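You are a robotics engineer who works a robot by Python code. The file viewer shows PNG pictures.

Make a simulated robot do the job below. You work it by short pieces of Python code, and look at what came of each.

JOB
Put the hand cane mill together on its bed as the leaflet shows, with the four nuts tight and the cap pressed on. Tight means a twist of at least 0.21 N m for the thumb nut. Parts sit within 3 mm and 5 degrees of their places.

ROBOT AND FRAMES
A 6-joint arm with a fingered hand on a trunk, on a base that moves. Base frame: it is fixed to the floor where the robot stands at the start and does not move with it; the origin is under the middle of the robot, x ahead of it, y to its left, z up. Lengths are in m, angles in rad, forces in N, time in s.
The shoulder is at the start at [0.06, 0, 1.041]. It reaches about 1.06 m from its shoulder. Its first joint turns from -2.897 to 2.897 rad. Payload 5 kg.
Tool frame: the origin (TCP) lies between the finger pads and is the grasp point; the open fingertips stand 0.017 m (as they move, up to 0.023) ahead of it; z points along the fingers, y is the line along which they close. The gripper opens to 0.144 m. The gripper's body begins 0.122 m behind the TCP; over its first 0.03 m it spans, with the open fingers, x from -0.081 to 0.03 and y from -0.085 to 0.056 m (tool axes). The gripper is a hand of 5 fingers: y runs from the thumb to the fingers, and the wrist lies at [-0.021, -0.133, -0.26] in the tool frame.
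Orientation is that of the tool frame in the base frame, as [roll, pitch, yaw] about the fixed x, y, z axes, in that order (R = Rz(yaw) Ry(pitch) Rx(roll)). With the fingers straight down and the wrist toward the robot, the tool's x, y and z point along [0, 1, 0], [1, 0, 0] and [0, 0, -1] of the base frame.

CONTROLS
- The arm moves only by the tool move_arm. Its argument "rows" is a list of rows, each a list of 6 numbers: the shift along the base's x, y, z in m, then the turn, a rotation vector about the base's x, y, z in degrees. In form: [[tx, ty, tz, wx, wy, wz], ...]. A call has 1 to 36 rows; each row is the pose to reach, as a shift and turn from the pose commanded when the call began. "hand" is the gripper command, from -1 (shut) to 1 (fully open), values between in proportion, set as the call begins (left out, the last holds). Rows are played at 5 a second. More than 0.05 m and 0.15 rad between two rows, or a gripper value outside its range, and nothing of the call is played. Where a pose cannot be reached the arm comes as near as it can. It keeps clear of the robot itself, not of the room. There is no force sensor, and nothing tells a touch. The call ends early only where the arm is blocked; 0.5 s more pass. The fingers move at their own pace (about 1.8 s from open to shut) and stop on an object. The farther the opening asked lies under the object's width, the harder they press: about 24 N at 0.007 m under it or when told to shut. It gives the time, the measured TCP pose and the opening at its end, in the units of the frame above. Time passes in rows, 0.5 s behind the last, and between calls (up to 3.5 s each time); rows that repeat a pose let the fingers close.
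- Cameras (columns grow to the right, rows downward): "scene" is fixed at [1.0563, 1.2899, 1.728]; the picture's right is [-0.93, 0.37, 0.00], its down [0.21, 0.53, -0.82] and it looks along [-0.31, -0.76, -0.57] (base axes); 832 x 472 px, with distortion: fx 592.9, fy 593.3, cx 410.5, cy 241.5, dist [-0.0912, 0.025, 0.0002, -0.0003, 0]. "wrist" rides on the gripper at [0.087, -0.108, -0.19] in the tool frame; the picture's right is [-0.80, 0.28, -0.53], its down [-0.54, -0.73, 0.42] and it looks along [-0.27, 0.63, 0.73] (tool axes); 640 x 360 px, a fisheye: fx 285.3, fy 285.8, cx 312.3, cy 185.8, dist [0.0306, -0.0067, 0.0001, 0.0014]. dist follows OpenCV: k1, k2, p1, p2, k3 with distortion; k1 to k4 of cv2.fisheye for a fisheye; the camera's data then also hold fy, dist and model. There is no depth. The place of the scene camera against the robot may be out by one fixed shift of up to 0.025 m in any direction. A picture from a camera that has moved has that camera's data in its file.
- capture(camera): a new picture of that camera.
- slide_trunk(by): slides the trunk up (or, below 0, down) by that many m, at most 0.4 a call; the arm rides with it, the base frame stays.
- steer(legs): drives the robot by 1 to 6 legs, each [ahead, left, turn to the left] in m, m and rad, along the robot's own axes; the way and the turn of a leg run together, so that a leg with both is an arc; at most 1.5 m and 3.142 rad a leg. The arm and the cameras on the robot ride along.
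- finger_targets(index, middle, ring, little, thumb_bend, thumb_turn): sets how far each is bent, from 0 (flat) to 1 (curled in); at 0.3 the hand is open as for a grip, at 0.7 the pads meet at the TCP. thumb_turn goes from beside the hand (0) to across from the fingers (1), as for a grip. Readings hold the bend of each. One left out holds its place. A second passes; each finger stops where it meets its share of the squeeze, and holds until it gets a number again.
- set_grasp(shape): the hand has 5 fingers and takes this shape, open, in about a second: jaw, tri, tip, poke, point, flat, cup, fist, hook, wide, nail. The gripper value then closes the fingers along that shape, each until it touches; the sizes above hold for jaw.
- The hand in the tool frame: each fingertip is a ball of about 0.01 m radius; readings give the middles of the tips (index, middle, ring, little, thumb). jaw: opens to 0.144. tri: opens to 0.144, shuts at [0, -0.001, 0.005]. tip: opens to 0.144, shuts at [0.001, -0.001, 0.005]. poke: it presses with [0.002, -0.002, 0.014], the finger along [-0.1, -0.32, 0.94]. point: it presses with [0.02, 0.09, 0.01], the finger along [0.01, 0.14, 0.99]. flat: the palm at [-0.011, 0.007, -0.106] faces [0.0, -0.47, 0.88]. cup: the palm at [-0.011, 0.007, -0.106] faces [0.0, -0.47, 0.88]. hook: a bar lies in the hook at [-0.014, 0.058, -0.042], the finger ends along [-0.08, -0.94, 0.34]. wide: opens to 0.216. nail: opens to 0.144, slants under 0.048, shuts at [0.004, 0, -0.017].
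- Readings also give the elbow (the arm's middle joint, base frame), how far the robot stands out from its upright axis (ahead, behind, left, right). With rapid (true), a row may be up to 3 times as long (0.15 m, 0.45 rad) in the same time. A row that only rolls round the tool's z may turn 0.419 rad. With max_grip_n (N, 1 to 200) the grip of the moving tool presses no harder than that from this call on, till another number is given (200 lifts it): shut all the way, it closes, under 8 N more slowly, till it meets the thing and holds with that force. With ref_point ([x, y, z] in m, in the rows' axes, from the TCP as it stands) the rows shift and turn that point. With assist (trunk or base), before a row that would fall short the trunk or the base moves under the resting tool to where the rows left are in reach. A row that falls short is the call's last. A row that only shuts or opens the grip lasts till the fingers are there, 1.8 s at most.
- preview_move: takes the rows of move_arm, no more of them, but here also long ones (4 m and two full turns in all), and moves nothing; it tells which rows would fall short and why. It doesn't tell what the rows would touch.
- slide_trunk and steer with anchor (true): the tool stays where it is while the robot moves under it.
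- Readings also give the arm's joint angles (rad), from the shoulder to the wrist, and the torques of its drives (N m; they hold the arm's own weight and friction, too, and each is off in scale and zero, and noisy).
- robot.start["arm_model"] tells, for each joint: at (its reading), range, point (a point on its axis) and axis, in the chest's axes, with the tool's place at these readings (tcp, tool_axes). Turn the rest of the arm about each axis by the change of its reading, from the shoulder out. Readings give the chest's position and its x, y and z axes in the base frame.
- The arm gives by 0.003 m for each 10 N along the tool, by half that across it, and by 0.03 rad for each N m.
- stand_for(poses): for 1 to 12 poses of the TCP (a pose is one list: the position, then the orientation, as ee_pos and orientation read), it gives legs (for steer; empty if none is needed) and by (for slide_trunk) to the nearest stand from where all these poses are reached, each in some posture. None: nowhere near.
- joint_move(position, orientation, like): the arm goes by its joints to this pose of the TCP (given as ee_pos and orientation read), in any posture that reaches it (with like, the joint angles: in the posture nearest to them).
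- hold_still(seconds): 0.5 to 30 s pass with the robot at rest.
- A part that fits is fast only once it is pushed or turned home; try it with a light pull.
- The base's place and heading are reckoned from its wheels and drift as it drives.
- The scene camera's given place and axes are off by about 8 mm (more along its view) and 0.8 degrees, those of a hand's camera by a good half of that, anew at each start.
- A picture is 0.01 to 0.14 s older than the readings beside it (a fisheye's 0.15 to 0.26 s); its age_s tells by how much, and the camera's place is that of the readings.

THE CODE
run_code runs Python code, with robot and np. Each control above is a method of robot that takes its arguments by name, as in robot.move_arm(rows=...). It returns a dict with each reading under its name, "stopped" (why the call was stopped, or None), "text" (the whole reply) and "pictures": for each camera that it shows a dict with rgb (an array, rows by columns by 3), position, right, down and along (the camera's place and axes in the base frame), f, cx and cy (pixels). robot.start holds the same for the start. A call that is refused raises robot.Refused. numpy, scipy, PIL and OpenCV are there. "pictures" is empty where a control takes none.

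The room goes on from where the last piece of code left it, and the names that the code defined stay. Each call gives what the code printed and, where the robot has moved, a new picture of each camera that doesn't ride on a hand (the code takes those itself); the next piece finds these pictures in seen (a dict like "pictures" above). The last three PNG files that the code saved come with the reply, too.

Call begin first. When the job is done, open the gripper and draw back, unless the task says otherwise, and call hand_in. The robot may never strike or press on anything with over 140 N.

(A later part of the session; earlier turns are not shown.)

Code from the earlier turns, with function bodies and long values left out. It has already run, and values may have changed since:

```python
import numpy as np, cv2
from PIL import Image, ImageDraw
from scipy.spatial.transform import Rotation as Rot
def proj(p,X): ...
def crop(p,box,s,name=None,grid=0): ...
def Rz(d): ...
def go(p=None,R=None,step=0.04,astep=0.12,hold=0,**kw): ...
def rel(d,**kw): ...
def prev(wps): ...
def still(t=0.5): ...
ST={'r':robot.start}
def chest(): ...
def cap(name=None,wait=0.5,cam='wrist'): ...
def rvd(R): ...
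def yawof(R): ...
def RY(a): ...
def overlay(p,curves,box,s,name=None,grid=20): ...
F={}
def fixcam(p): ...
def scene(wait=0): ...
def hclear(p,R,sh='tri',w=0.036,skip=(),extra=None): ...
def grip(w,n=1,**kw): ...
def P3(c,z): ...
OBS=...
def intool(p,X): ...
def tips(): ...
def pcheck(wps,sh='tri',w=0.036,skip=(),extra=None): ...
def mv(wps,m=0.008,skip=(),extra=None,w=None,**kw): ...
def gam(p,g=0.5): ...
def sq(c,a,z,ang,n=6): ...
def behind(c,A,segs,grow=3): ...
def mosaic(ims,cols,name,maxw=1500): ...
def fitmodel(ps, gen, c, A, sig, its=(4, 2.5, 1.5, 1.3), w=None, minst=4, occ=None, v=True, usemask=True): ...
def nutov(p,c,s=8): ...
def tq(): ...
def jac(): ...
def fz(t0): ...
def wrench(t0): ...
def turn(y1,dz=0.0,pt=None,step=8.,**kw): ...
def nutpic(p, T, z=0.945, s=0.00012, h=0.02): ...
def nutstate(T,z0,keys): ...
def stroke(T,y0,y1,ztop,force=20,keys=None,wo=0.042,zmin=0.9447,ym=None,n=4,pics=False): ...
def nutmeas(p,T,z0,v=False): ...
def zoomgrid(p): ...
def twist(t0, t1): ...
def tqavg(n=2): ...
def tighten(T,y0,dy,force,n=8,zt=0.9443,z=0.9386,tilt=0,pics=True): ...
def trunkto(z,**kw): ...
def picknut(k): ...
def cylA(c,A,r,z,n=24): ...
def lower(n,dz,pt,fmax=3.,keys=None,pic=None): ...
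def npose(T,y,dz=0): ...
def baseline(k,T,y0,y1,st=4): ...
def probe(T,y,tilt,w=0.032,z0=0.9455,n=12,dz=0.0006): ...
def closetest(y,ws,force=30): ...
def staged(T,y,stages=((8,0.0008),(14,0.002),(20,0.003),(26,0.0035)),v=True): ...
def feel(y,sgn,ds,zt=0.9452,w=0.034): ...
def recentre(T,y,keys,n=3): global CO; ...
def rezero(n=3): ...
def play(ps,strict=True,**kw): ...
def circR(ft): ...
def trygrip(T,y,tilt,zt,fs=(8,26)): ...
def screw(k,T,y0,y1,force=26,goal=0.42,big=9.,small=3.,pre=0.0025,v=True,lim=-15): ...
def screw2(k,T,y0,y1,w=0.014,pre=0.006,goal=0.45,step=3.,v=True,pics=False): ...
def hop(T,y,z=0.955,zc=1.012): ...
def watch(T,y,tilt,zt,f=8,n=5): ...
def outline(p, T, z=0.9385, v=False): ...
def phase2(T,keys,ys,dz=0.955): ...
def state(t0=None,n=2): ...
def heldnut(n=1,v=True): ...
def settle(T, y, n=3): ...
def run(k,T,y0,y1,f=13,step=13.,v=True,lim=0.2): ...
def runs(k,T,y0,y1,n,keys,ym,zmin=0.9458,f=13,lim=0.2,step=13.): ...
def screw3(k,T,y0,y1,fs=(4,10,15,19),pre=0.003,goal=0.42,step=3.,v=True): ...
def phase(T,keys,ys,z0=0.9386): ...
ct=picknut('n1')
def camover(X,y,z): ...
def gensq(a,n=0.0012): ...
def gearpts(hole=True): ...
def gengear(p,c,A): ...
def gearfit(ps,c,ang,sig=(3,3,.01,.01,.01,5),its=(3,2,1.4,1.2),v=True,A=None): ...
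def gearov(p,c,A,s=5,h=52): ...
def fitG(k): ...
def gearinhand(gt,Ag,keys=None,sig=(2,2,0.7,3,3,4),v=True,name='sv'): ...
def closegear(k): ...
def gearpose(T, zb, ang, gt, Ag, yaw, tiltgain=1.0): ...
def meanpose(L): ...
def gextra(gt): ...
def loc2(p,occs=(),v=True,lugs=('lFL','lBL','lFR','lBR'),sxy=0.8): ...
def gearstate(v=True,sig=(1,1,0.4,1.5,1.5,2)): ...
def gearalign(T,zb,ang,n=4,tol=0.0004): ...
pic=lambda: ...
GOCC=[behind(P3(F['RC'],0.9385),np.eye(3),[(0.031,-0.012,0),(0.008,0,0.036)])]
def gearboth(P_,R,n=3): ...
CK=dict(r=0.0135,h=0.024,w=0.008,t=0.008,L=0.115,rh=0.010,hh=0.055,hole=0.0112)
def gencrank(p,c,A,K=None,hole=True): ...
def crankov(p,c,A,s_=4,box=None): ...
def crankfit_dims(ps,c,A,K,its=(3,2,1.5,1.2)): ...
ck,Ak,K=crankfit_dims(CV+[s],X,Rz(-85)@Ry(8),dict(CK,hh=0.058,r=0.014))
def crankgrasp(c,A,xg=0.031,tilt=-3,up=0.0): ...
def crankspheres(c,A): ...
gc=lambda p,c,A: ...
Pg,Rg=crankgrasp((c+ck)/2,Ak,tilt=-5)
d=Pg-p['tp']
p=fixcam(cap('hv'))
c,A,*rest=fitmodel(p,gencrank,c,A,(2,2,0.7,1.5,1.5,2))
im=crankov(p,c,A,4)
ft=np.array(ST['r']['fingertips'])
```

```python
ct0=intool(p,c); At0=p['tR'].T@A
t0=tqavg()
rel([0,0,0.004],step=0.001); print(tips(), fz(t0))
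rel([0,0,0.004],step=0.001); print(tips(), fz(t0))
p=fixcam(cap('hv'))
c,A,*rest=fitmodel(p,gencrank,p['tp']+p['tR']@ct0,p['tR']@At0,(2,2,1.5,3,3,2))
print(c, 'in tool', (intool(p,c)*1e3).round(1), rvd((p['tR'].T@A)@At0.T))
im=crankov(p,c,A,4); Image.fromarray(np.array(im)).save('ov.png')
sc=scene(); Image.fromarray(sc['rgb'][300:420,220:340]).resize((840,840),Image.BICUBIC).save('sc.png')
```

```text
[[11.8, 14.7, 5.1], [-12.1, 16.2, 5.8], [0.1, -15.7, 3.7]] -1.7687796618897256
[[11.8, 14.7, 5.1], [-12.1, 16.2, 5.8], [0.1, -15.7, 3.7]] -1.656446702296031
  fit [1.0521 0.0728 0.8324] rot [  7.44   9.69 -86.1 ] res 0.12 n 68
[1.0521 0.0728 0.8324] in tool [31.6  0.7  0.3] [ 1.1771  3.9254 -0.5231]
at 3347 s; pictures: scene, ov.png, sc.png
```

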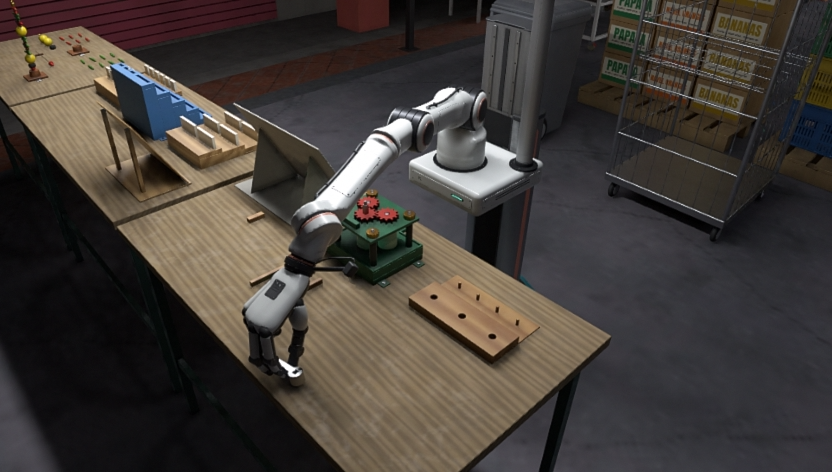

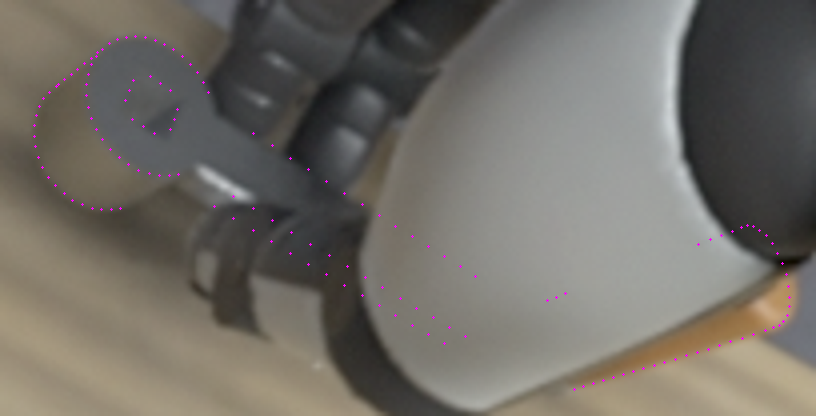

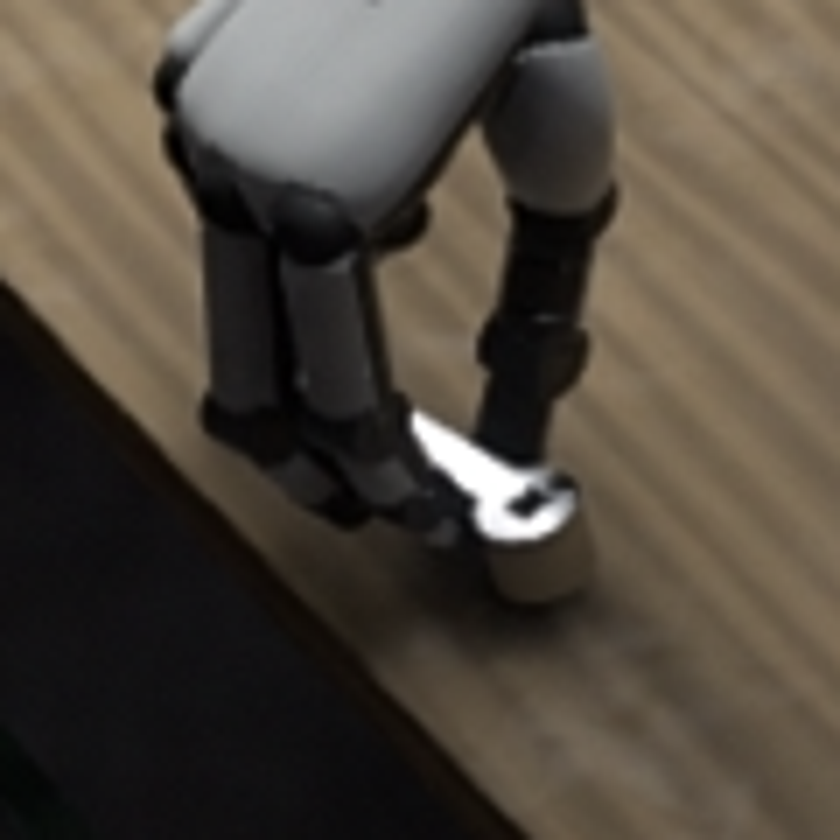

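```python
def crankstate(name='hv',sig=(2,2,1.5,3,3,2),v=False):
    global ct,At
    p=fixcam(cap(name))
    c,A,*rest=fitmodel(p,gencrank,p['tp']+p['tR']@ct,p['tR']@At,sig,v=v)
    ct=intool(p,c); At=p['tR'].T@A
    print('hub',c,'in tool',(ct*1e3).round(1),'rot in hand',rvd(At@At0.T).round(1),'dip %.1f roll %.1f az %.1f'%(-np.degrees(np.arcsin(A[2,0])),np.degrees(np.arcsin(A[2,1])),np.degrees(np.arctan2(A[1,0],A[0,0]))),tips())
    return p,c,A
ct=intool(p,c); At=p['tR'].T@A
ims=[]
for i in range(3):
    rel([0,0,0.004],step=0.001); p,c,A=crankstate(); print(fz(t0)); ims.append(crankov(p,c,A,3,box=(190,160,420,300)) if False else crankov(p,c,A,3))
mosaic(ims,2,'ov.png')
```

```text
hub [1.0515 0.0732 0.8363] in tool [31.5  0.8  0.4] rot in hand [ 1.5  4.3 -0.6] dip 11.4 roll -1.4 az -86.5 [[11.8, 14.7, 5.1], [-12.1, 16.2, 5.8], [0.1, -15.7, 3.7]]
-2.079023452517735
hub [1.051  0.0739 0.8406] in tool [31.6  0.6 -0. ] rot in hand [ 1.4  4.5 -0.3] dip 11.6 roll -1.3 az -86.7 [[11.8, 14.7, 5.1], [-13.0, 15.2, 5.1], [0.1, -15.7, 3.7]]
-2.078771565902096
hub [1.0517 0.0733 0.8454] in tool [31.2  1.   0.2] rot in hand [1.2 4.  0.5] dip 11.2 roll -1.2 az -87.5 [[11.8, 14.7, 5.1], [-13.0, 15.2, 5.1], [0.1, -15.7, 3.7]]
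-2.2202306856506677
at 3352 s; pictures: scene, ov.png
```

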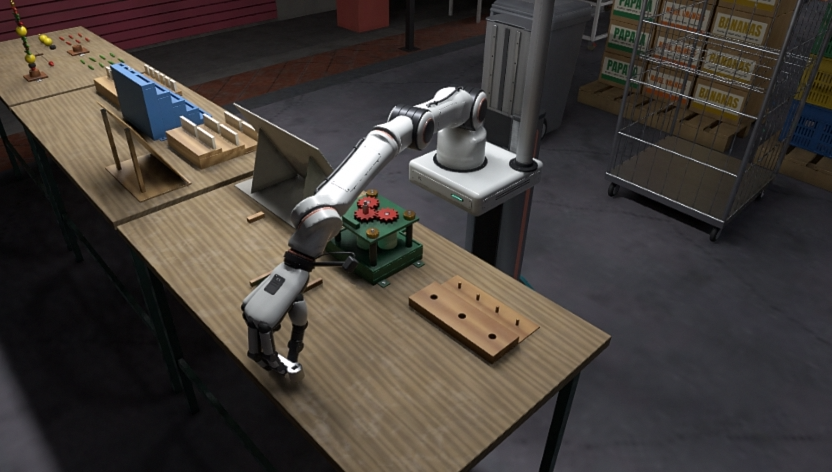

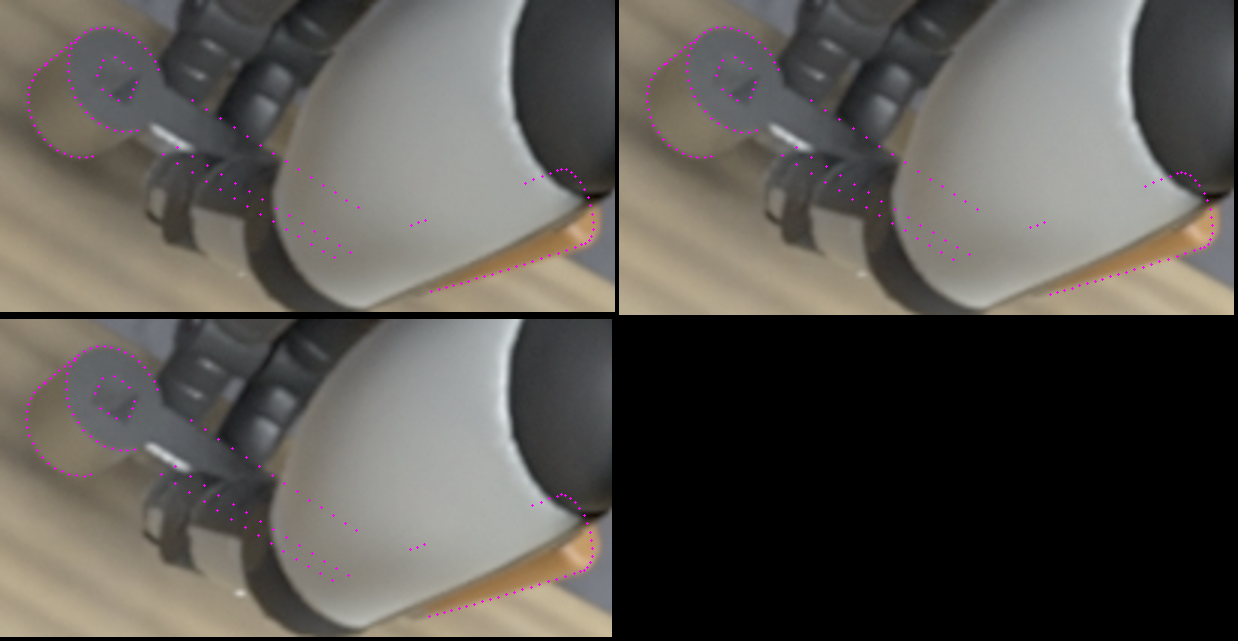

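```python
still(6); p,c,A=crankstate()
OBS.pop('crank',None); OBS.pop('crankh',None)
def crankpose(X,az,ct_=None,At_=None):
    # tool pose that puts the hub's top centre at X, level, arm at azimuth az
    ct_=ct if ct_ is None else ct_; At_=At if At_ is None else At_
    R=Rz(az)@At_.T
    return np.array(X)-R@ct_,R
P1,R1=crankpose([1.03,0.073,0.89],-88)
print(P1, rvd(R1@RY(yawof(R1)).T), yawof(R1))
print(prev([(P1,R1)]))
print(np.round(ST['r']['joint angles'],2), chest()[0])
print({k:v for k,v in OBS.items()})
```

```text
hub [1.0506 0.0732 0.8458] in tool [31.1 -0.1 -0.3] rot in hand [-0.4  5.  -0.4] dip 12.1 roll 0.5 az -86.5 [[11.6, 14.6, 5.1], [-13.0, 15.2, 5.1], [0.5, -16.5, 4.3]]
[1.0313 0.0419 0.892 ] [-3.888  -3.9424 -0.1336] 2.3845268791224092
every row is in reach
fingertips at the last pose, as now bent (base frame): [[0.949, 0.438, 0.887], [0.961, 0.416, 0.889], [0.942, 0.391, 0.987], [0.947, 0.375, 0.995], [0.926, 0.415, 0.887]]
[-0.34  1.26  0.    0.5  -0.32  0.75  0.2 ] [ 0.1268 -0.2728  1.0585]
{'table': ('b', (0.45, -0.72, 0.7), (1.11, 0.47, 0.7995)), 'bed': ('b', (0.56, -0.26, 0.79), (0.73, -0.058, 0.839)), 'rack': ('b', (0.63, 0.05, 0.79), (0.715, 0.31, 0.825)), 'sFL': ('c', array([ 0.5854, -0.0862,  0.9422]), 0.004, 0.8, 0.942), 'sBL': ('c', array([ 0.7055, -0.0882,  0.9405]), 0.004, 0.8, 0.942), 'sFR': ('c', array([ 0.5836, -0.2306,  0.9411]), 0.004, 0.8, 0.942), 'sBR': ('c', array([ 0.7037, -0.2315,  0.9411]), 0.004, 0.8, 0.942), 'cap': ('c', array([ 0.4856, -0.3251,  0.812 ]), 0.011, 0.8, 0.815), 'wedge': ('b', (0.755, -0.525, 0.8), (0.81, -0.508, 0.812)), 'bR': ('c', array([ 0.6291, -0.1962,  0.839 ]), 0.017, 0.8, 0.847), 'bC': ('c', array([ 0.6668, -0.159 ,  0.8391]), 0.017, 0.8, 0.847), 'sup1': ('b', (0.67, -0.409, 0.8), (0.717, -0.401, 1.04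)), 'sup2': ('b', (0.67, -0.66, 0.8), (0.717, -0.652, 1.04)), 'standfoot': ('b', (0.54, -0.737, 0.79), (0.727, -0.318, 0.803)), 'bL': ('c', array([ 0.6296, -0.1213,  0.8391]), 0.017, 0.8, 0.847), 'RC': ('c', array([ 0.6668, -0.159 ,  0.8391]), 0.024, 0.8, 0.917), 'RCs': ('c', array([ 0.6666, -0.1594,  0.963 ]), 0.008, 0.8, 0.975), 'RR': ('c', array([ 0.6291, -0.1962,  0.839 ]), 0.024, 0.8, 0.917), 'RRs': ('c', array([ 0.6278, -0.1964,  0.939 ]), 0.008, 0.8, 0.94), 'RL': ('c', array([ 0.6296, -0.1213,  0.8391]), 0.024, 0.8, 0.917), 'RLs': ('c', array([ 0.629, -0.121,  0.939]), 0.008, 0.8, 0.94), 'SBL': ('c', array([ 0.705 , -0.0874,  0.9428]), 0.0085, 0.8, 0.92), 'SFL': ('c', array([ 0.5853, -0.0866,  0.9428]), 0.0085, 0.8, 0.92), 'SFR': ('c', array([ 0.5842, -0.2303,  0.9428]), 0.0085, 0.8, 0.92), 'SBR': ('c', array([ 0.704 , -0.2312,  0.9428]), 0.0085, 0.8, 0.92), 'top': ('b', (0.566, -0.2495, 0.917), (0.727, -0.0685, 0.9265)), 'rib': ('b', (0.7115, -0.188, 0.92), (0.727, -0.131, 0.943)), 'batten': ('b', (0.82, -0.27, 0.79), (0.95, -0.15, 0.815)), 'nBL': ('c', array([ 0.705 , -0.0874,  0.9428]), 0.0145, 0.92, 0.9386), 'nFR': ('c', array([ 0.5842, -0.2303,  0.9428]), 0.0145, 0.92, 0.9386), 'nFL': ('c', array([ 0.5853, -0.0866,  0.9428]), 0.0145, 0.92, 0.9386), 'nBR': ('c', array([ 0.704 , -0.2312,  0.9428]), 0.0145, 0.92, 0.9386), 'gearC': ('c', array([ 0.6666, -0.1594,  0.963 ]), 0.0305, 0.92, 0.939), 'gearL': ('c', array([ 0.629, -0.121,  0.939]), 0.0305, 0.92, 0.939), 'gearR': ('c', array([ 0.6278, -0.1964,  0.939 ]), 0.0305, 0.92, 0.939)}
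at 3358 s; pictures: scene
```

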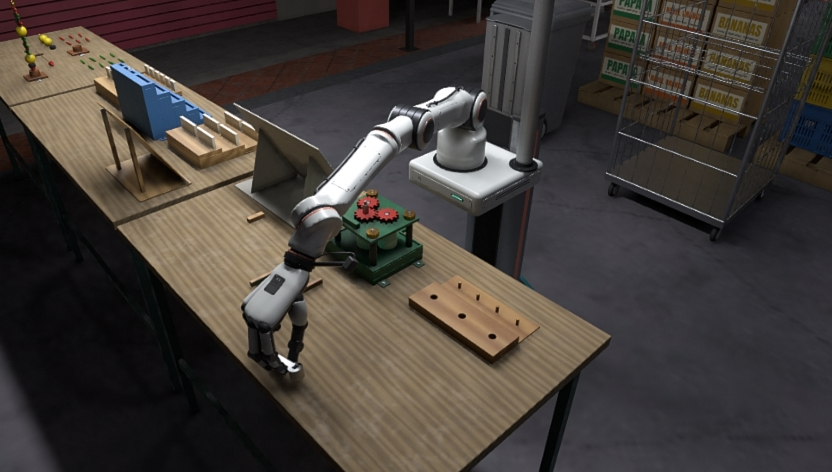

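```python
ims=[]
for i in range(3):
    still(5); p,c,A=crankstate(); ims.append(crankov(p,c,A,3))
mosaic(ims,2,'ov.png')
```

```text
hub [1.0515 0.0734 0.8456] in tool [31.3  0.7  0. ] rot in hand [0.  4.5 1.7] dip 11.9 roll -0.3 az -88.6 [[12.3, 14.6, 6.2], [-12.9, 15.1, 5.9], [0.2, -17.0, 4.8]]
hub [1.0503 0.0734 0.8463] in tool [31.5 -0.3 -0.7] rot in hand [-0.4  4.8  0.3] dip 12.0 roll 0.4 az -87.2 [[12.5, 14.6, 5.2], [-12.9, 15.1, 5.9], [-0.2, -17.1, 3.2]]
hub [1.0505 0.0737 0.8462] in tool [31.6 -0.2 -0.6] rot in hand [-0.2  5.1 -0. ] dip 12.3 roll 0.3 az -86.8 [[12.5, 14.6, 5.2], [-12.9, 15.1, 5.9], [-0.2, -17.1, 3.2]]
at 3375 s; pictures: scene, ov.png
```

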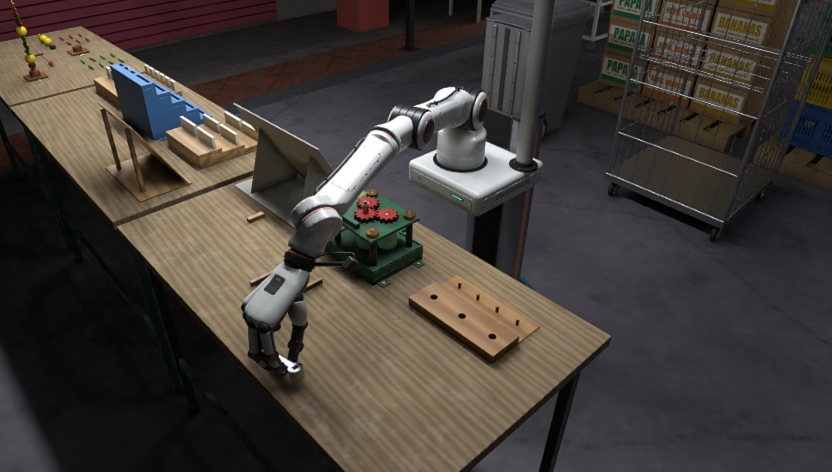

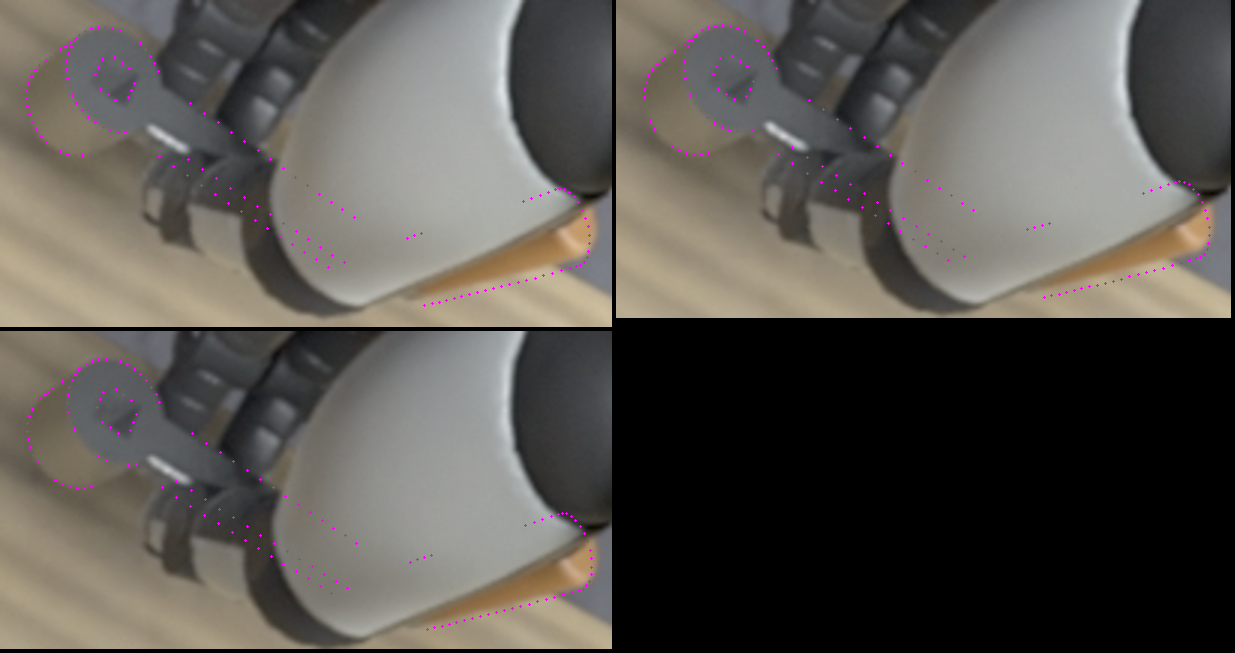

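```python
At=Rot.from_rotvec(np.radians([0.5,4.5,-0.3])).as_matrix()@At0; ct=np.array([31.5,0.3,0])*1e-3
P1,R1=crankpose([1.03,0.073,0.89],-88)
go(ST['p']+[0,0,0.02],step=0.004)
go(P1,R1,step=0.006,astep=0.03)
p,c,A=crankstate()
crop(p,(200,130,440,290),5,'ov.png',grid=10)
print(proj(p,c))
sc=scene(); uv=proj(sc,c); Image.fromarray(np.array(overlay(sc,[gencrank(sc,c,A)[0]@A.T+c],(int(uv[0]-70),int(uv[1]-80),int(uv[0]+40),int(uv[1]+30)),8,grid=0))).save('sc.png')
```

```text
hub [1.0295 0.0735 0.8913] in tool [31.5  0.6 -0.6] rot in hand [-0.   5.6  0.7] dip 1.3 roll 0.3 az -88.7 [[11.5, 15.5, 4.8], [-12.9, 15.1, 5.9], [-0.2, -17.1, 3.2]]
[280.0742 224.6222]
at 3379 s; pictures: scene, ov.png, sc.png
```

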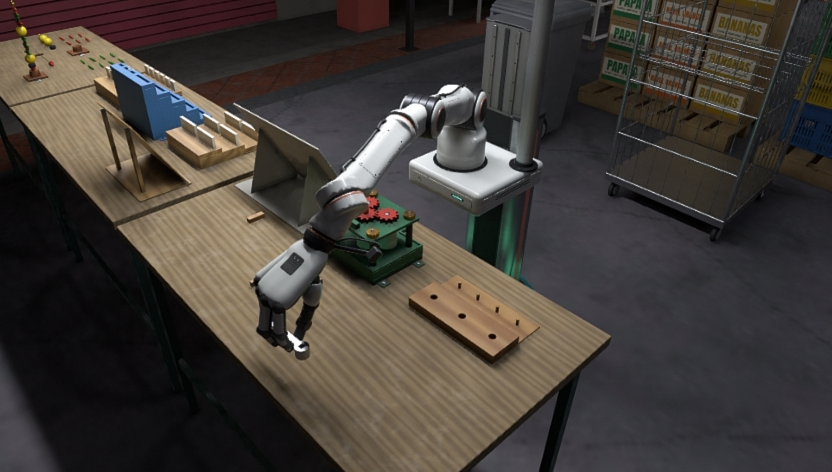

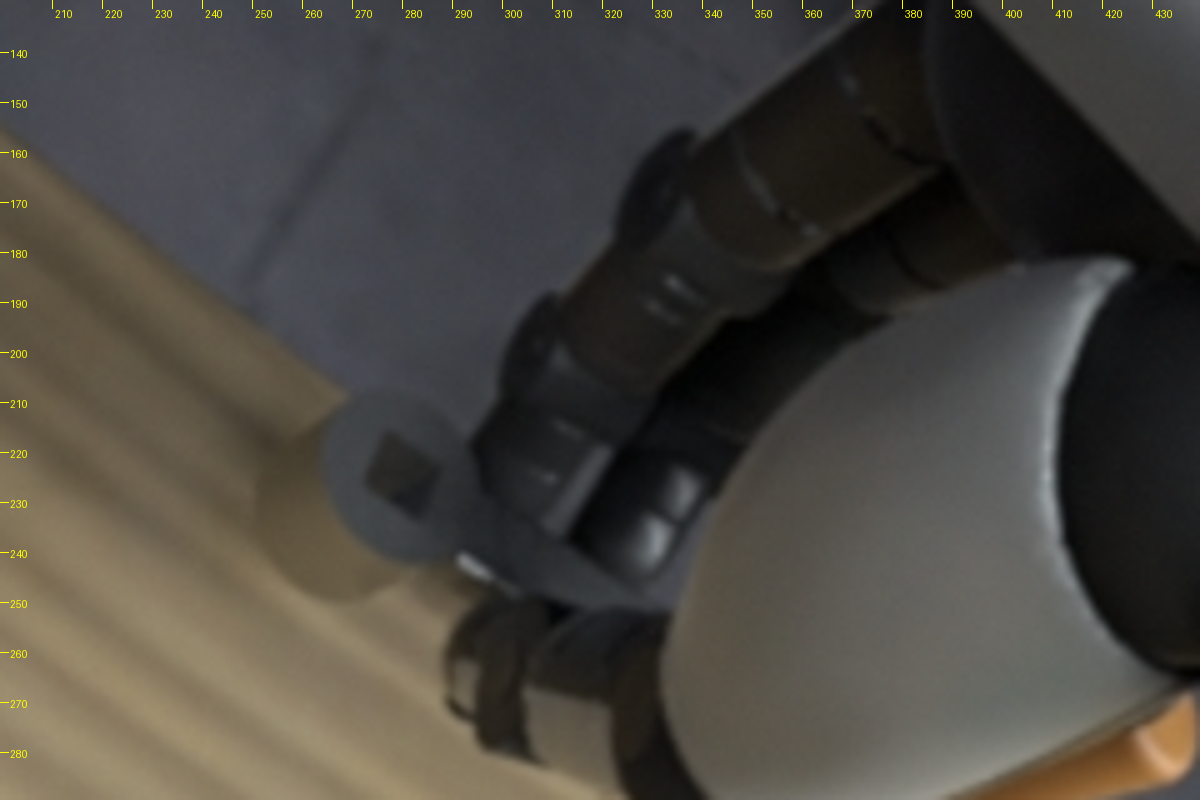

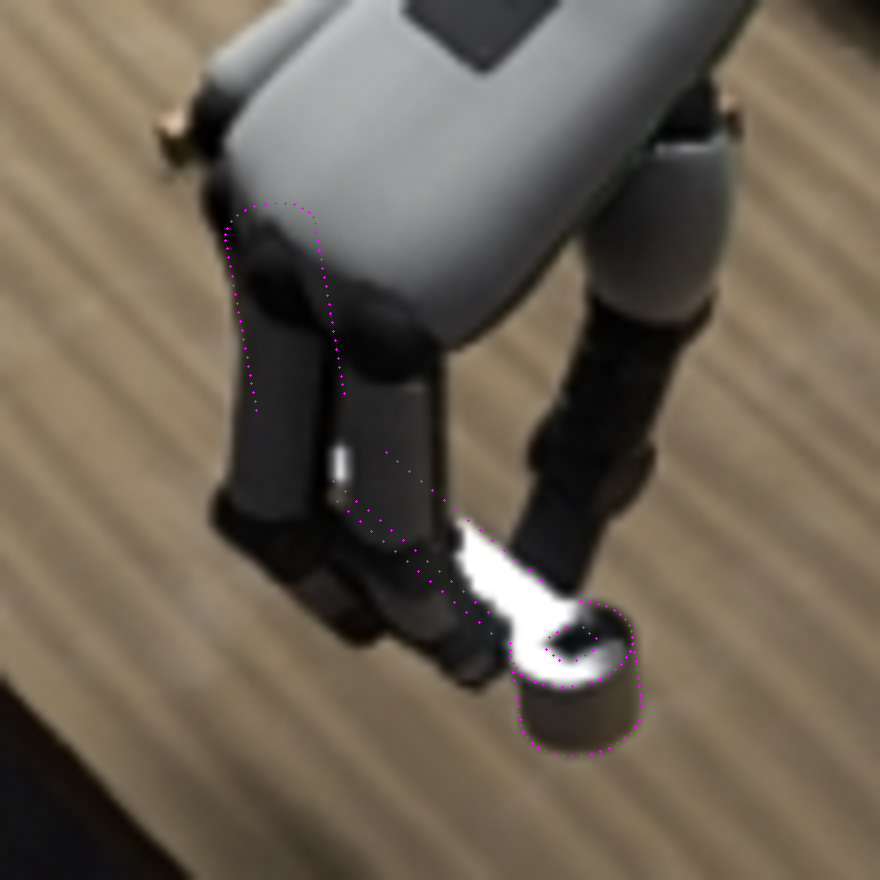

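```python
from matplotlib.path import Path as _P
```

```text
Traceback (most recent call last):
  File "code223", line 1, in <module>
    from matplotlib.path import Path as _P
ModuleNotFoundError: No module named 'matplotlib'
at 3379 s; pictures: none, as the robot has not moved
```

```python
import cv2
HP=np.array([(291,216),(295,232),(312,242),(326,249),(335,240),(335,249),(300,245),(286,256),(286,276),(300,286),(330,304),(345,314),(386,293),(436,268),(480,268),(480,100),(300,170)],np.float32)
def occw(p,X,uv):
    if p['rgb'].shape[1]!=640:
        # scene: only the hub and the near arm
        L=(X-CUR['c'])@CUR['A']; return (L[:,0]>0.016)
    return np.array([cv2.pointPolygonTest(HP,(float(a),float(b)),False)>=0 for a,b in uv],bool)
CUR={'c':c,'A':A}
for sig in [(1.5,1.5,1.5,3,3,3)]:
    c1,A1,*rest=fitmodel(p,gencrank,p['tp']+p['tR']@np.array([31.5,0.3,0])*1e-3,A,sig,occ=occw,usemask=False,its=(3,2,1.4,1.2))
    print((intool(p,c1)*1e3).round(1),rvd(p['tR'].T@A1@At0.T))
    ft=np.array(ST['r']['fingertips']); print(((ft@p['tR'].T+p['tp']-c1)@A1*1e3).round(1)[[0,1,4]])
    c2,A2,*rest=fitmodel([p,sc],gencrank,c1,A1,sig,occ=occw,usemask=False,its=(3,2,1.4,1.2))
    print((intool(p,c2)*1e3).round(1),rvd(p['tR'].T@A2@At0.T))
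    print(((ft@p['tR'].T+p['tp']-c2)@A2*1e3).round(1)[[0,1,4]])
mosaic([crankov(p,c1,A1,6),crankov(p,c2,A2,6)],1,'ov.png')
```

```text
fit [1.0289 0.0738 0.8922] rot [  0.74  -0.07 -88.57] res 0.18 n 95
[31.7  0.1 -1.5] [-0.216   4.7544  0.5391]
[[ 20.2  16.2  -3.8]
 [ 44.7  16.3  -3.3]
 [ 32.6 -16.2  -3.7]]
  fit [1.0291 0.0737 0.8919] rot [  0.74  -0.22 -88.6 ] res 0.16 n 184
[31.6  0.3 -1.2] [-0.3117  4.6565  0.5733]
[[ 20.1  16.   -3.6]
 [ 44.5  16.2  -3.2]
 [ 32.5 -16.4  -3.5]]
at 3379 s; pictures: ov.png
```

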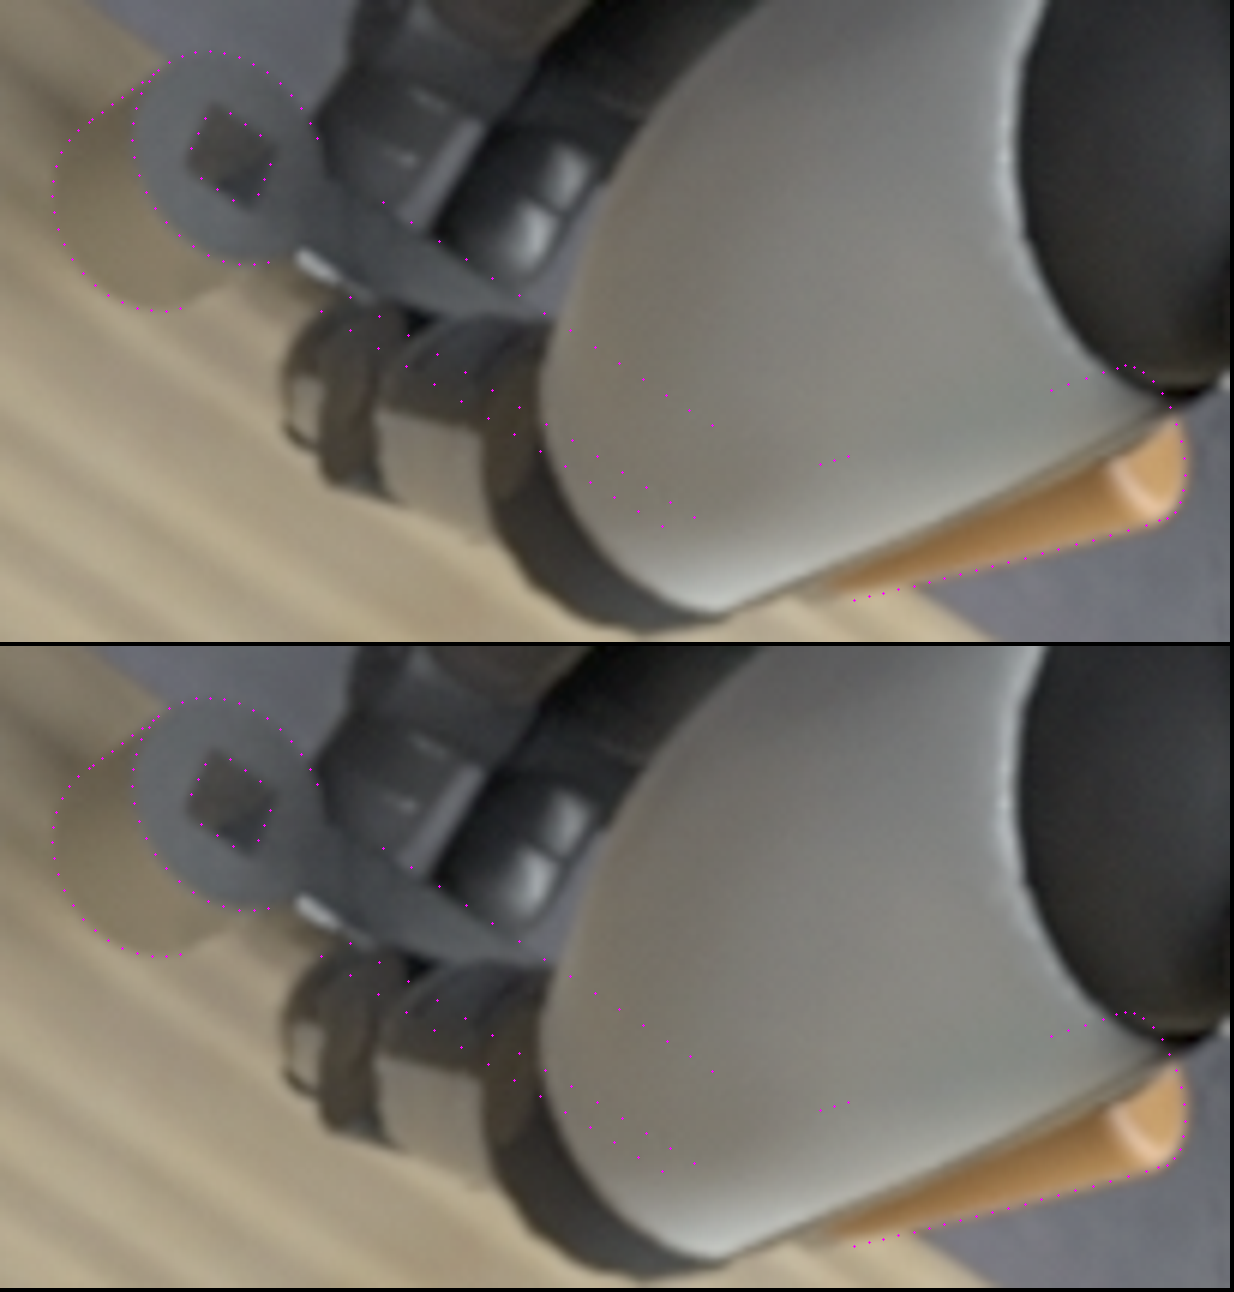

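```python
ct=intool(p,c2); At=p['tR'].T@A2; ct1,At1=ct.copy(),At.copy()
def crankstate(name='hv',sig=(0.7,0.7,0.4,1,1,1.5),v=False,loc=False,upd=True):
    global ct,At
    p=fixcam(cap(name)); c0=p['tp']+p['tR']@ct1; A0=p['tR']@At1
    if loc:
        p=loc2(p,[behind(c0,A0,[(0.016,-0.024,0)])]+GOCC); c0=p['tp']+p['tR']@ct1; A0=p['tR']@At1
    c,A,*rest=fitmodel(p,gencrank,c0,A0,sig,occ=occw,usemask=False,its=(2.2,1.5,1.2),v=v)
    if upd: ct=intool(p,c); At=p['tR'].T@A
    print('hub',c,'in tool',(intool(p,c)*1e3).round(1),'rot in hand',rvd(p['tR'].T@A@At1.T).round(1),'dip %.1f roll %.1f az %.1f'%(-np.degrees(np.arcsin(A[2,0])),np.degrees(np.arcsin(A[2,1])),np.degrees(np.arctan2(A[1,0],A[0,0]))),tips())
    return p,c,A
EX=crankspheres(ct,At)
W=[crankpose([0.97,0.04,0.98],-89),crankpose([0.86,-0.04,1.085],-90.5)]
print(prev(W)); print(pcheck(W,'tri',0.016,(),EX))
Wf=[crankpose(P3(F['RC'],z),-90.5) for z in (1.01,0.962)]
for P_,R_ in Wf: print(P_,hclear(P_,R_,'tri',0.016,(),None),hclear(P_,R_,'tri',0.016,('RCs','gearC'),EX))
```

```text
every row is in reach
fingertips at the last pose, as now bent (base frame): [[0.834, 0.269, 1.081], [0.844, 0.246, 1.082], [0.824, 0.221, 1.18], [0.829, 0.205, 1.188], [0.809, 0.246, 1.081]]
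((0.071, 'table'), 0.0, 0.202, 0.84, 1.45, array([-0.36,  0.32,  0.  ,  1.45, -0.64,  0.86,  0.32]))
[ 0.6668 -0.1911  1.0108] (0.0258, 'RCs') (0.0242, 'leaf')
[ 0.6668 -0.1911  0.9628] (0.0043, 'gearR') (0.0037, 'top')
at 3379 s; pictures: scene
```

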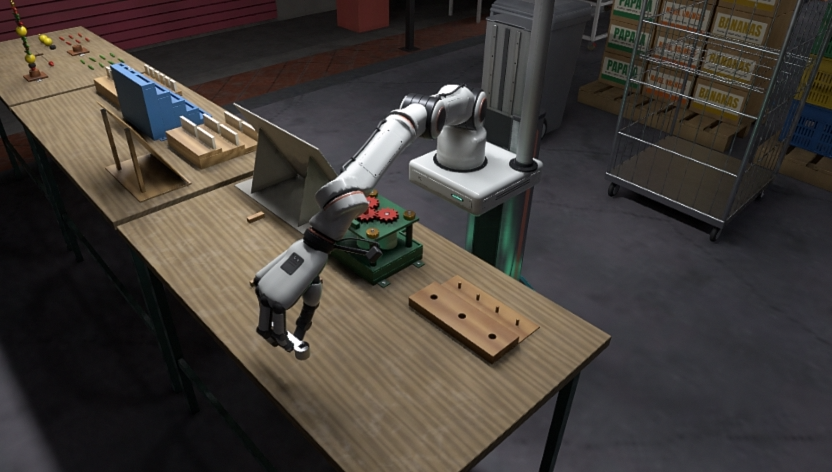

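```python
r=mv(W,m=0.01,extra=EX,w=0.016,step=0.012,astep=0.04)
p,c,A=crankstate()
trunkto(0.995)
p,c,A=crankstate()
W2=[crankpose(P3(F['RC'],1.022),-90.5)]
print(prev(W2+[crankpose(P3(F['RC'],0.96),-90.5)])); print(pcheck(W2,'tri',0.016,(),EX)); print(pcheck(W2+[crankpose(P3(F['RC'],0.96),-90.5)],'tri',0.016,('RCs','gearC'),EX))
```

```text
hub [ 0.8587 -0.0396  1.0861] in tool [31.2 -0.3 -2.5] rot in hand [-0.6  2.1 -1.1] dip 2.2 roll 0.2 az -88.9 [[11.5, 15.5, 4.8], [-12.9, 15.1, 5.9], [0.2, -15.9, 3.8]]
rezero [-0.4 -0.3 -0.8] [0.04 0.05 0.04]
chest [ 0.1252 -0.2721  0.9959] pos [ 0.8583 -0.0717  1.0224]
hub [ 0.8589 -0.0409  1.0221] in tool [31.   0.2 -1.7] rot in hand [-0.7  1.9 -0.9] dip 1.7 roll 0.6 az -89.5 [[11.5, 15.5, 4.8], [-12.9, 15.1, 5.9], [0.2, -15.9, 3.8]]
every row is in reach
fingertips at the last pose, as now bent (base frame): [[0.699, 0.087, 0.956], [0.708, 0.064, 0.958], [0.688, 0.042, 1.057], [0.693, 0.027, 1.065], [0.675, 0.065, 0.957]]
((0.0147, 'RCs'), 0.0, 0.172, 0.77, 2.12, array([-0.26, -0.29,  0.  ,  2.12, -0.61,  0.78,  0.26]))
((0.0012, 'top'), 0.0, 0.14, 0.61, 2.24, array([-0.26, -0.24,  0.  ,  2.24, -0.66,  0.61,  0.43]))
at 3389 s; pictures: scene
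```

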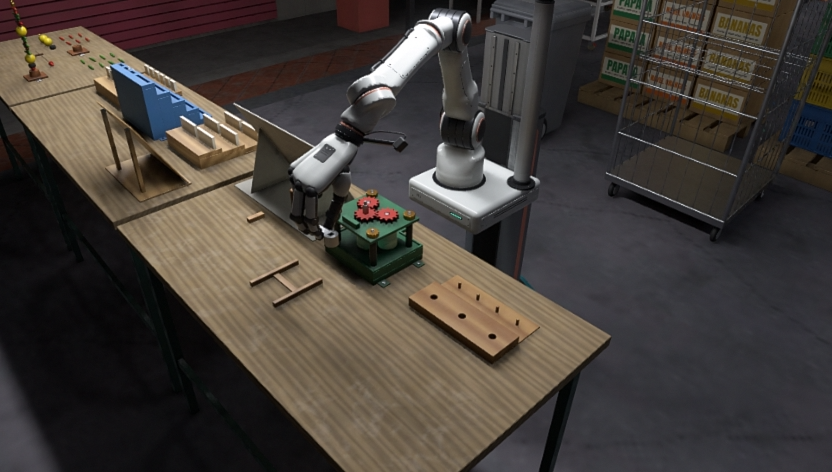

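```python
ims=[]
for i in range(2):
    p,c,A=crankstate(sig=(1,1,0.8,2,2,2),v=True); ct1,At1=ct.copy(),At.copy()
    ft=np.array(ST['r']['fingertips']); print(((ft@p['tR'].T+p['tp']-c)@A*1e3).round(1)[[0,1,4]])
    ims.append(crankov(p,c,A,5)); still(3)
sc=scene(); CUR={'c':c,'A':A}; uv=proj(sc,c); Image.fromarray(np.array(overlay(sc,[gencrank(sc,c,A)[0]@A.T+c],(int(uv[0]-70),int(uv[1]-80),int(uv[0]+40),int(uv[1]+30)),8,grid=0))).save('sc.png')
mosaic(ims,1,'ov.png')
```

```text
fit [ 0.8587 -0.0409  1.0223] rot [  2.     0.92 -89.33] res 0.14 n 104
hub [ 0.8587 -0.0409  1.0223] in tool [31.1  0.1 -2. ] rot in hand [-0.8  2.1 -1. ] dip 1.9 roll 0.7 az -89.3 [[11.5, 15.5, 4.8], [-12.9, 15.1, 5.9], [0.2, -15.9, 3.8]]
[[ 20.1  15.8  -3.9]
 [ 44.5  15.4  -2.6]
 [ 31.4 -15.7  -3.6]]
  fit [ 0.858  -0.0408  1.0227] rot [  2.97  -0.18 -88.86] res 0.11 n 102
hub [ 0.858  -0.0408  1.0227] in tool [31.1 -0.5 -2.4] rot in hand [-1.4 -0.1 -0.3] dip 1.8 roll 2.0 az -88.8 [[12.6, 14.0, 5.1], [-13.5, 15.0, 5.0], [-0.2, -17.2, 3.2]]
[[ 19.3  14.7  -5.1]
 [ 45.2  15.5  -2.4]
 [ 31.7 -16.7  -3. ]]
at 3396 s; pictures: scene, sc.png, ov.png
```

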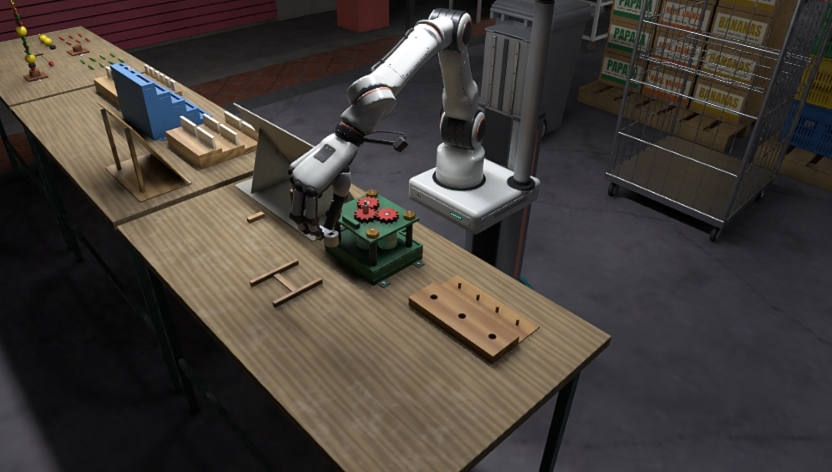

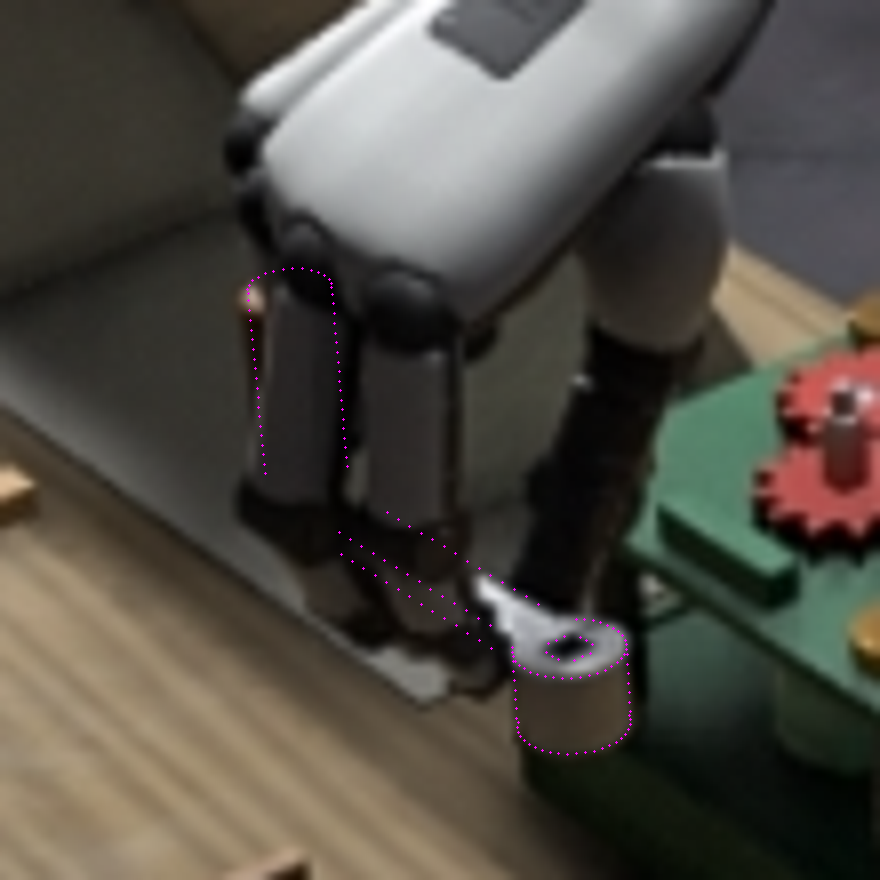

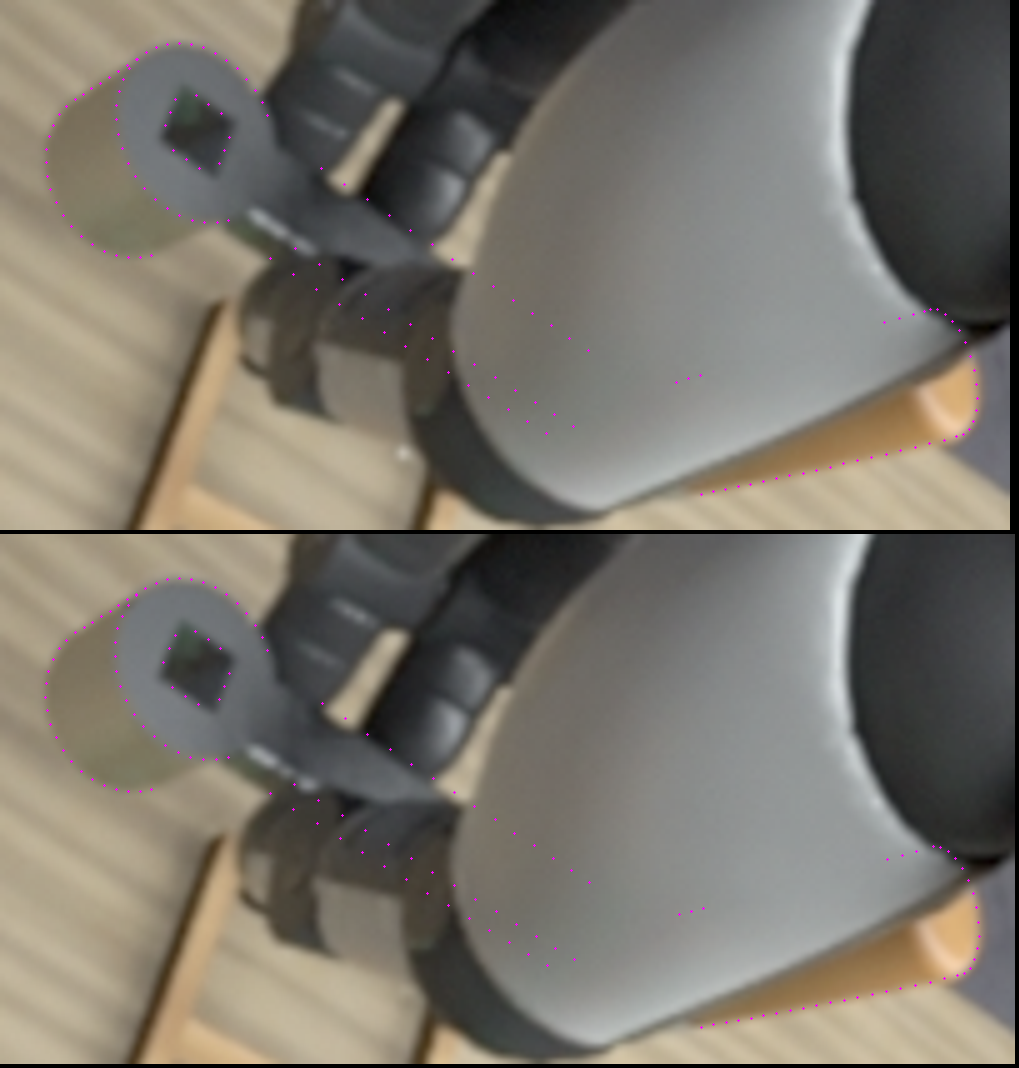

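```python
EX=crankspheres(ct,At)
r=mv([crankpose(P3(F['RC'],1.022),-90.5)],m=0.008,extra=EX,w=0.016,step=0.012,astep=0.04)
def crankalign(zb,az=-90.5,n=3,tol=0.0004,tt=0.8,T=None):
    global ct1,At1
    T=F['RC'] if T is None else T
    for i in range(n):
        p,c,A=crankstate(loc=True,sig=(0.6,0.6,0.4,1,1,1.2)); ct1,At1=ct.copy(),At.copy()
        b=c-A[:,2]*CK['h']; e=P3(T,zb)-b; Rc=Rz(az)@A.T; w=rvd(Rc)
        print('  bottom',b,'off',(e*1e3).round(2),'turn',w.round(2))
        if np.hypot(e[0],e[1])<tol and abs(e[2])<0.001 and np.abs(w).max()<tt: break
        if i<n-1:
            gb=ct-At[:,2]*CK['h']; X=ST['p']+ST['R']@gb; R=Rot.from_rotvec(np.radians(w)*0.8).as_matrix()@ST['R']
            go(X+e*(1 if np.linalg.norm(e)>0.0015 else 0.75)-R@gb,R,step=0.005,astep=0.03)
    return p,c,A
p,c,A=crankalign(0.981,n=4)
def ckpic(p,c,A,s=6):
    X=gencrank(p,c,A)[0]@A.T+c; uv=proj(p,c)
    return overlay(gam(p,.7),[X,sq(F['RC'],0.0105,0.963,0),cylA(P3(F['RC'],0.9737),np.eye(3),0.0038,0,12)],(int(uv[0]-75),int(uv[1]-30),int(uv[0]+35),int(uv[1]+75)),s,grid=0)
def scpic(c,A,s=8,ov=True):
    sc=scene(); uv=proj(sc,P3(F['RC'],0.965)); X=gencrank(sc,c,A)[0]@A.T+c
    return overlay(gam(sc,.7),[X] if ov else [],(int(uv[0]-35),int(uv[1]-45),int(uv[0]+35),int(uv[1]+25)),s,grid=0)
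mosaic([ckpic(p,c,A),scpic(c,A,9)],2,'ov.png')
```

```text
loc [-0.43 -0.28 -0.02] {'lFL': 0.18, 'BL': 0.14, 'FL': 0.04}
hub [ 0.6654 -0.1588  1.0229] in tool [31.3 -0.5 -3.3] rot in hand [0.8 1.5 0.3] dip 1.7 roll -0.9 az -90.4 [[11.1, 14.8, 5.8], [-12.9, 14.9, 5.8], [-0.2, -17.2, 3.2]]
  bottom [ 0.665  -0.1581  0.9994] off [  1.61  -1.32 -18.41] turn [-1.72 -0.92 -0.08]
  loc [-0.45 -0.53 -0.12] {'lFL': 0.26, 'lBL': 0.32, 'BL': 0.42, 'FL': 0.21}
hub [ 0.6671 -0.1605  1.0057] in tool [31.3 -0.5 -3.4] rot in hand [-0.4 -0.1  0. ] dip 0.4 roll 0.4 az -90.4 [[11.1, 14.8, 5.8], [-12.9, 14.9, 5.8], [-0.2, -17.2, 3.2]]
  bottom [ 0.6673 -0.1603  0.9822] off [-0.65  0.88 -1.16] turn [-0.43  0.44 -0.06]
  loc [-0.33  0.54  0.08] {'lFL': 0.17, 'lBL': 0.04, 'BL': 0.33, 'FL': 0.18}
hub [ 0.6668 -0.1585  1.0032] in tool [31.3 -0.5 -3.4] rot in hand [0.1 0.1 0. ] dip 0.1 roll -0.3 az -90.7 [[11.1, 14.8, 5.8], [-12.9, 14.9, 5.8], [-0.2, -17.2, 3.2]]
  bottom [ 0.6667 -0.1585  0.9797] off [-0.05 -0.9   1.3 ] turn [-0.06 -0.29  0.23]
  loc [-0.53  0.1  -0.09] {'lFL': 0.09, 'lBL': 0.07, 'BL': 0.07, 'FL': 0.07}
hub [ 0.6673 -0.1599  1.0052] in tool [31.3  0.2 -3.3] rot in hand [ 0.9 -0.   0.3] dip -0.2 roll -0.8 az -91.3 [[11.1, 14.8, 5.8], [-12.9, 14.9, 5.8], [0.5, -16.3, 4.3]]
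  bottom [ 0.667  -0.16    0.9817] off [-0.36  0.6  -0.66] turn [ 0.15 -0.79  0.77]
at 3405 s; pictures: scene, ov.png
```

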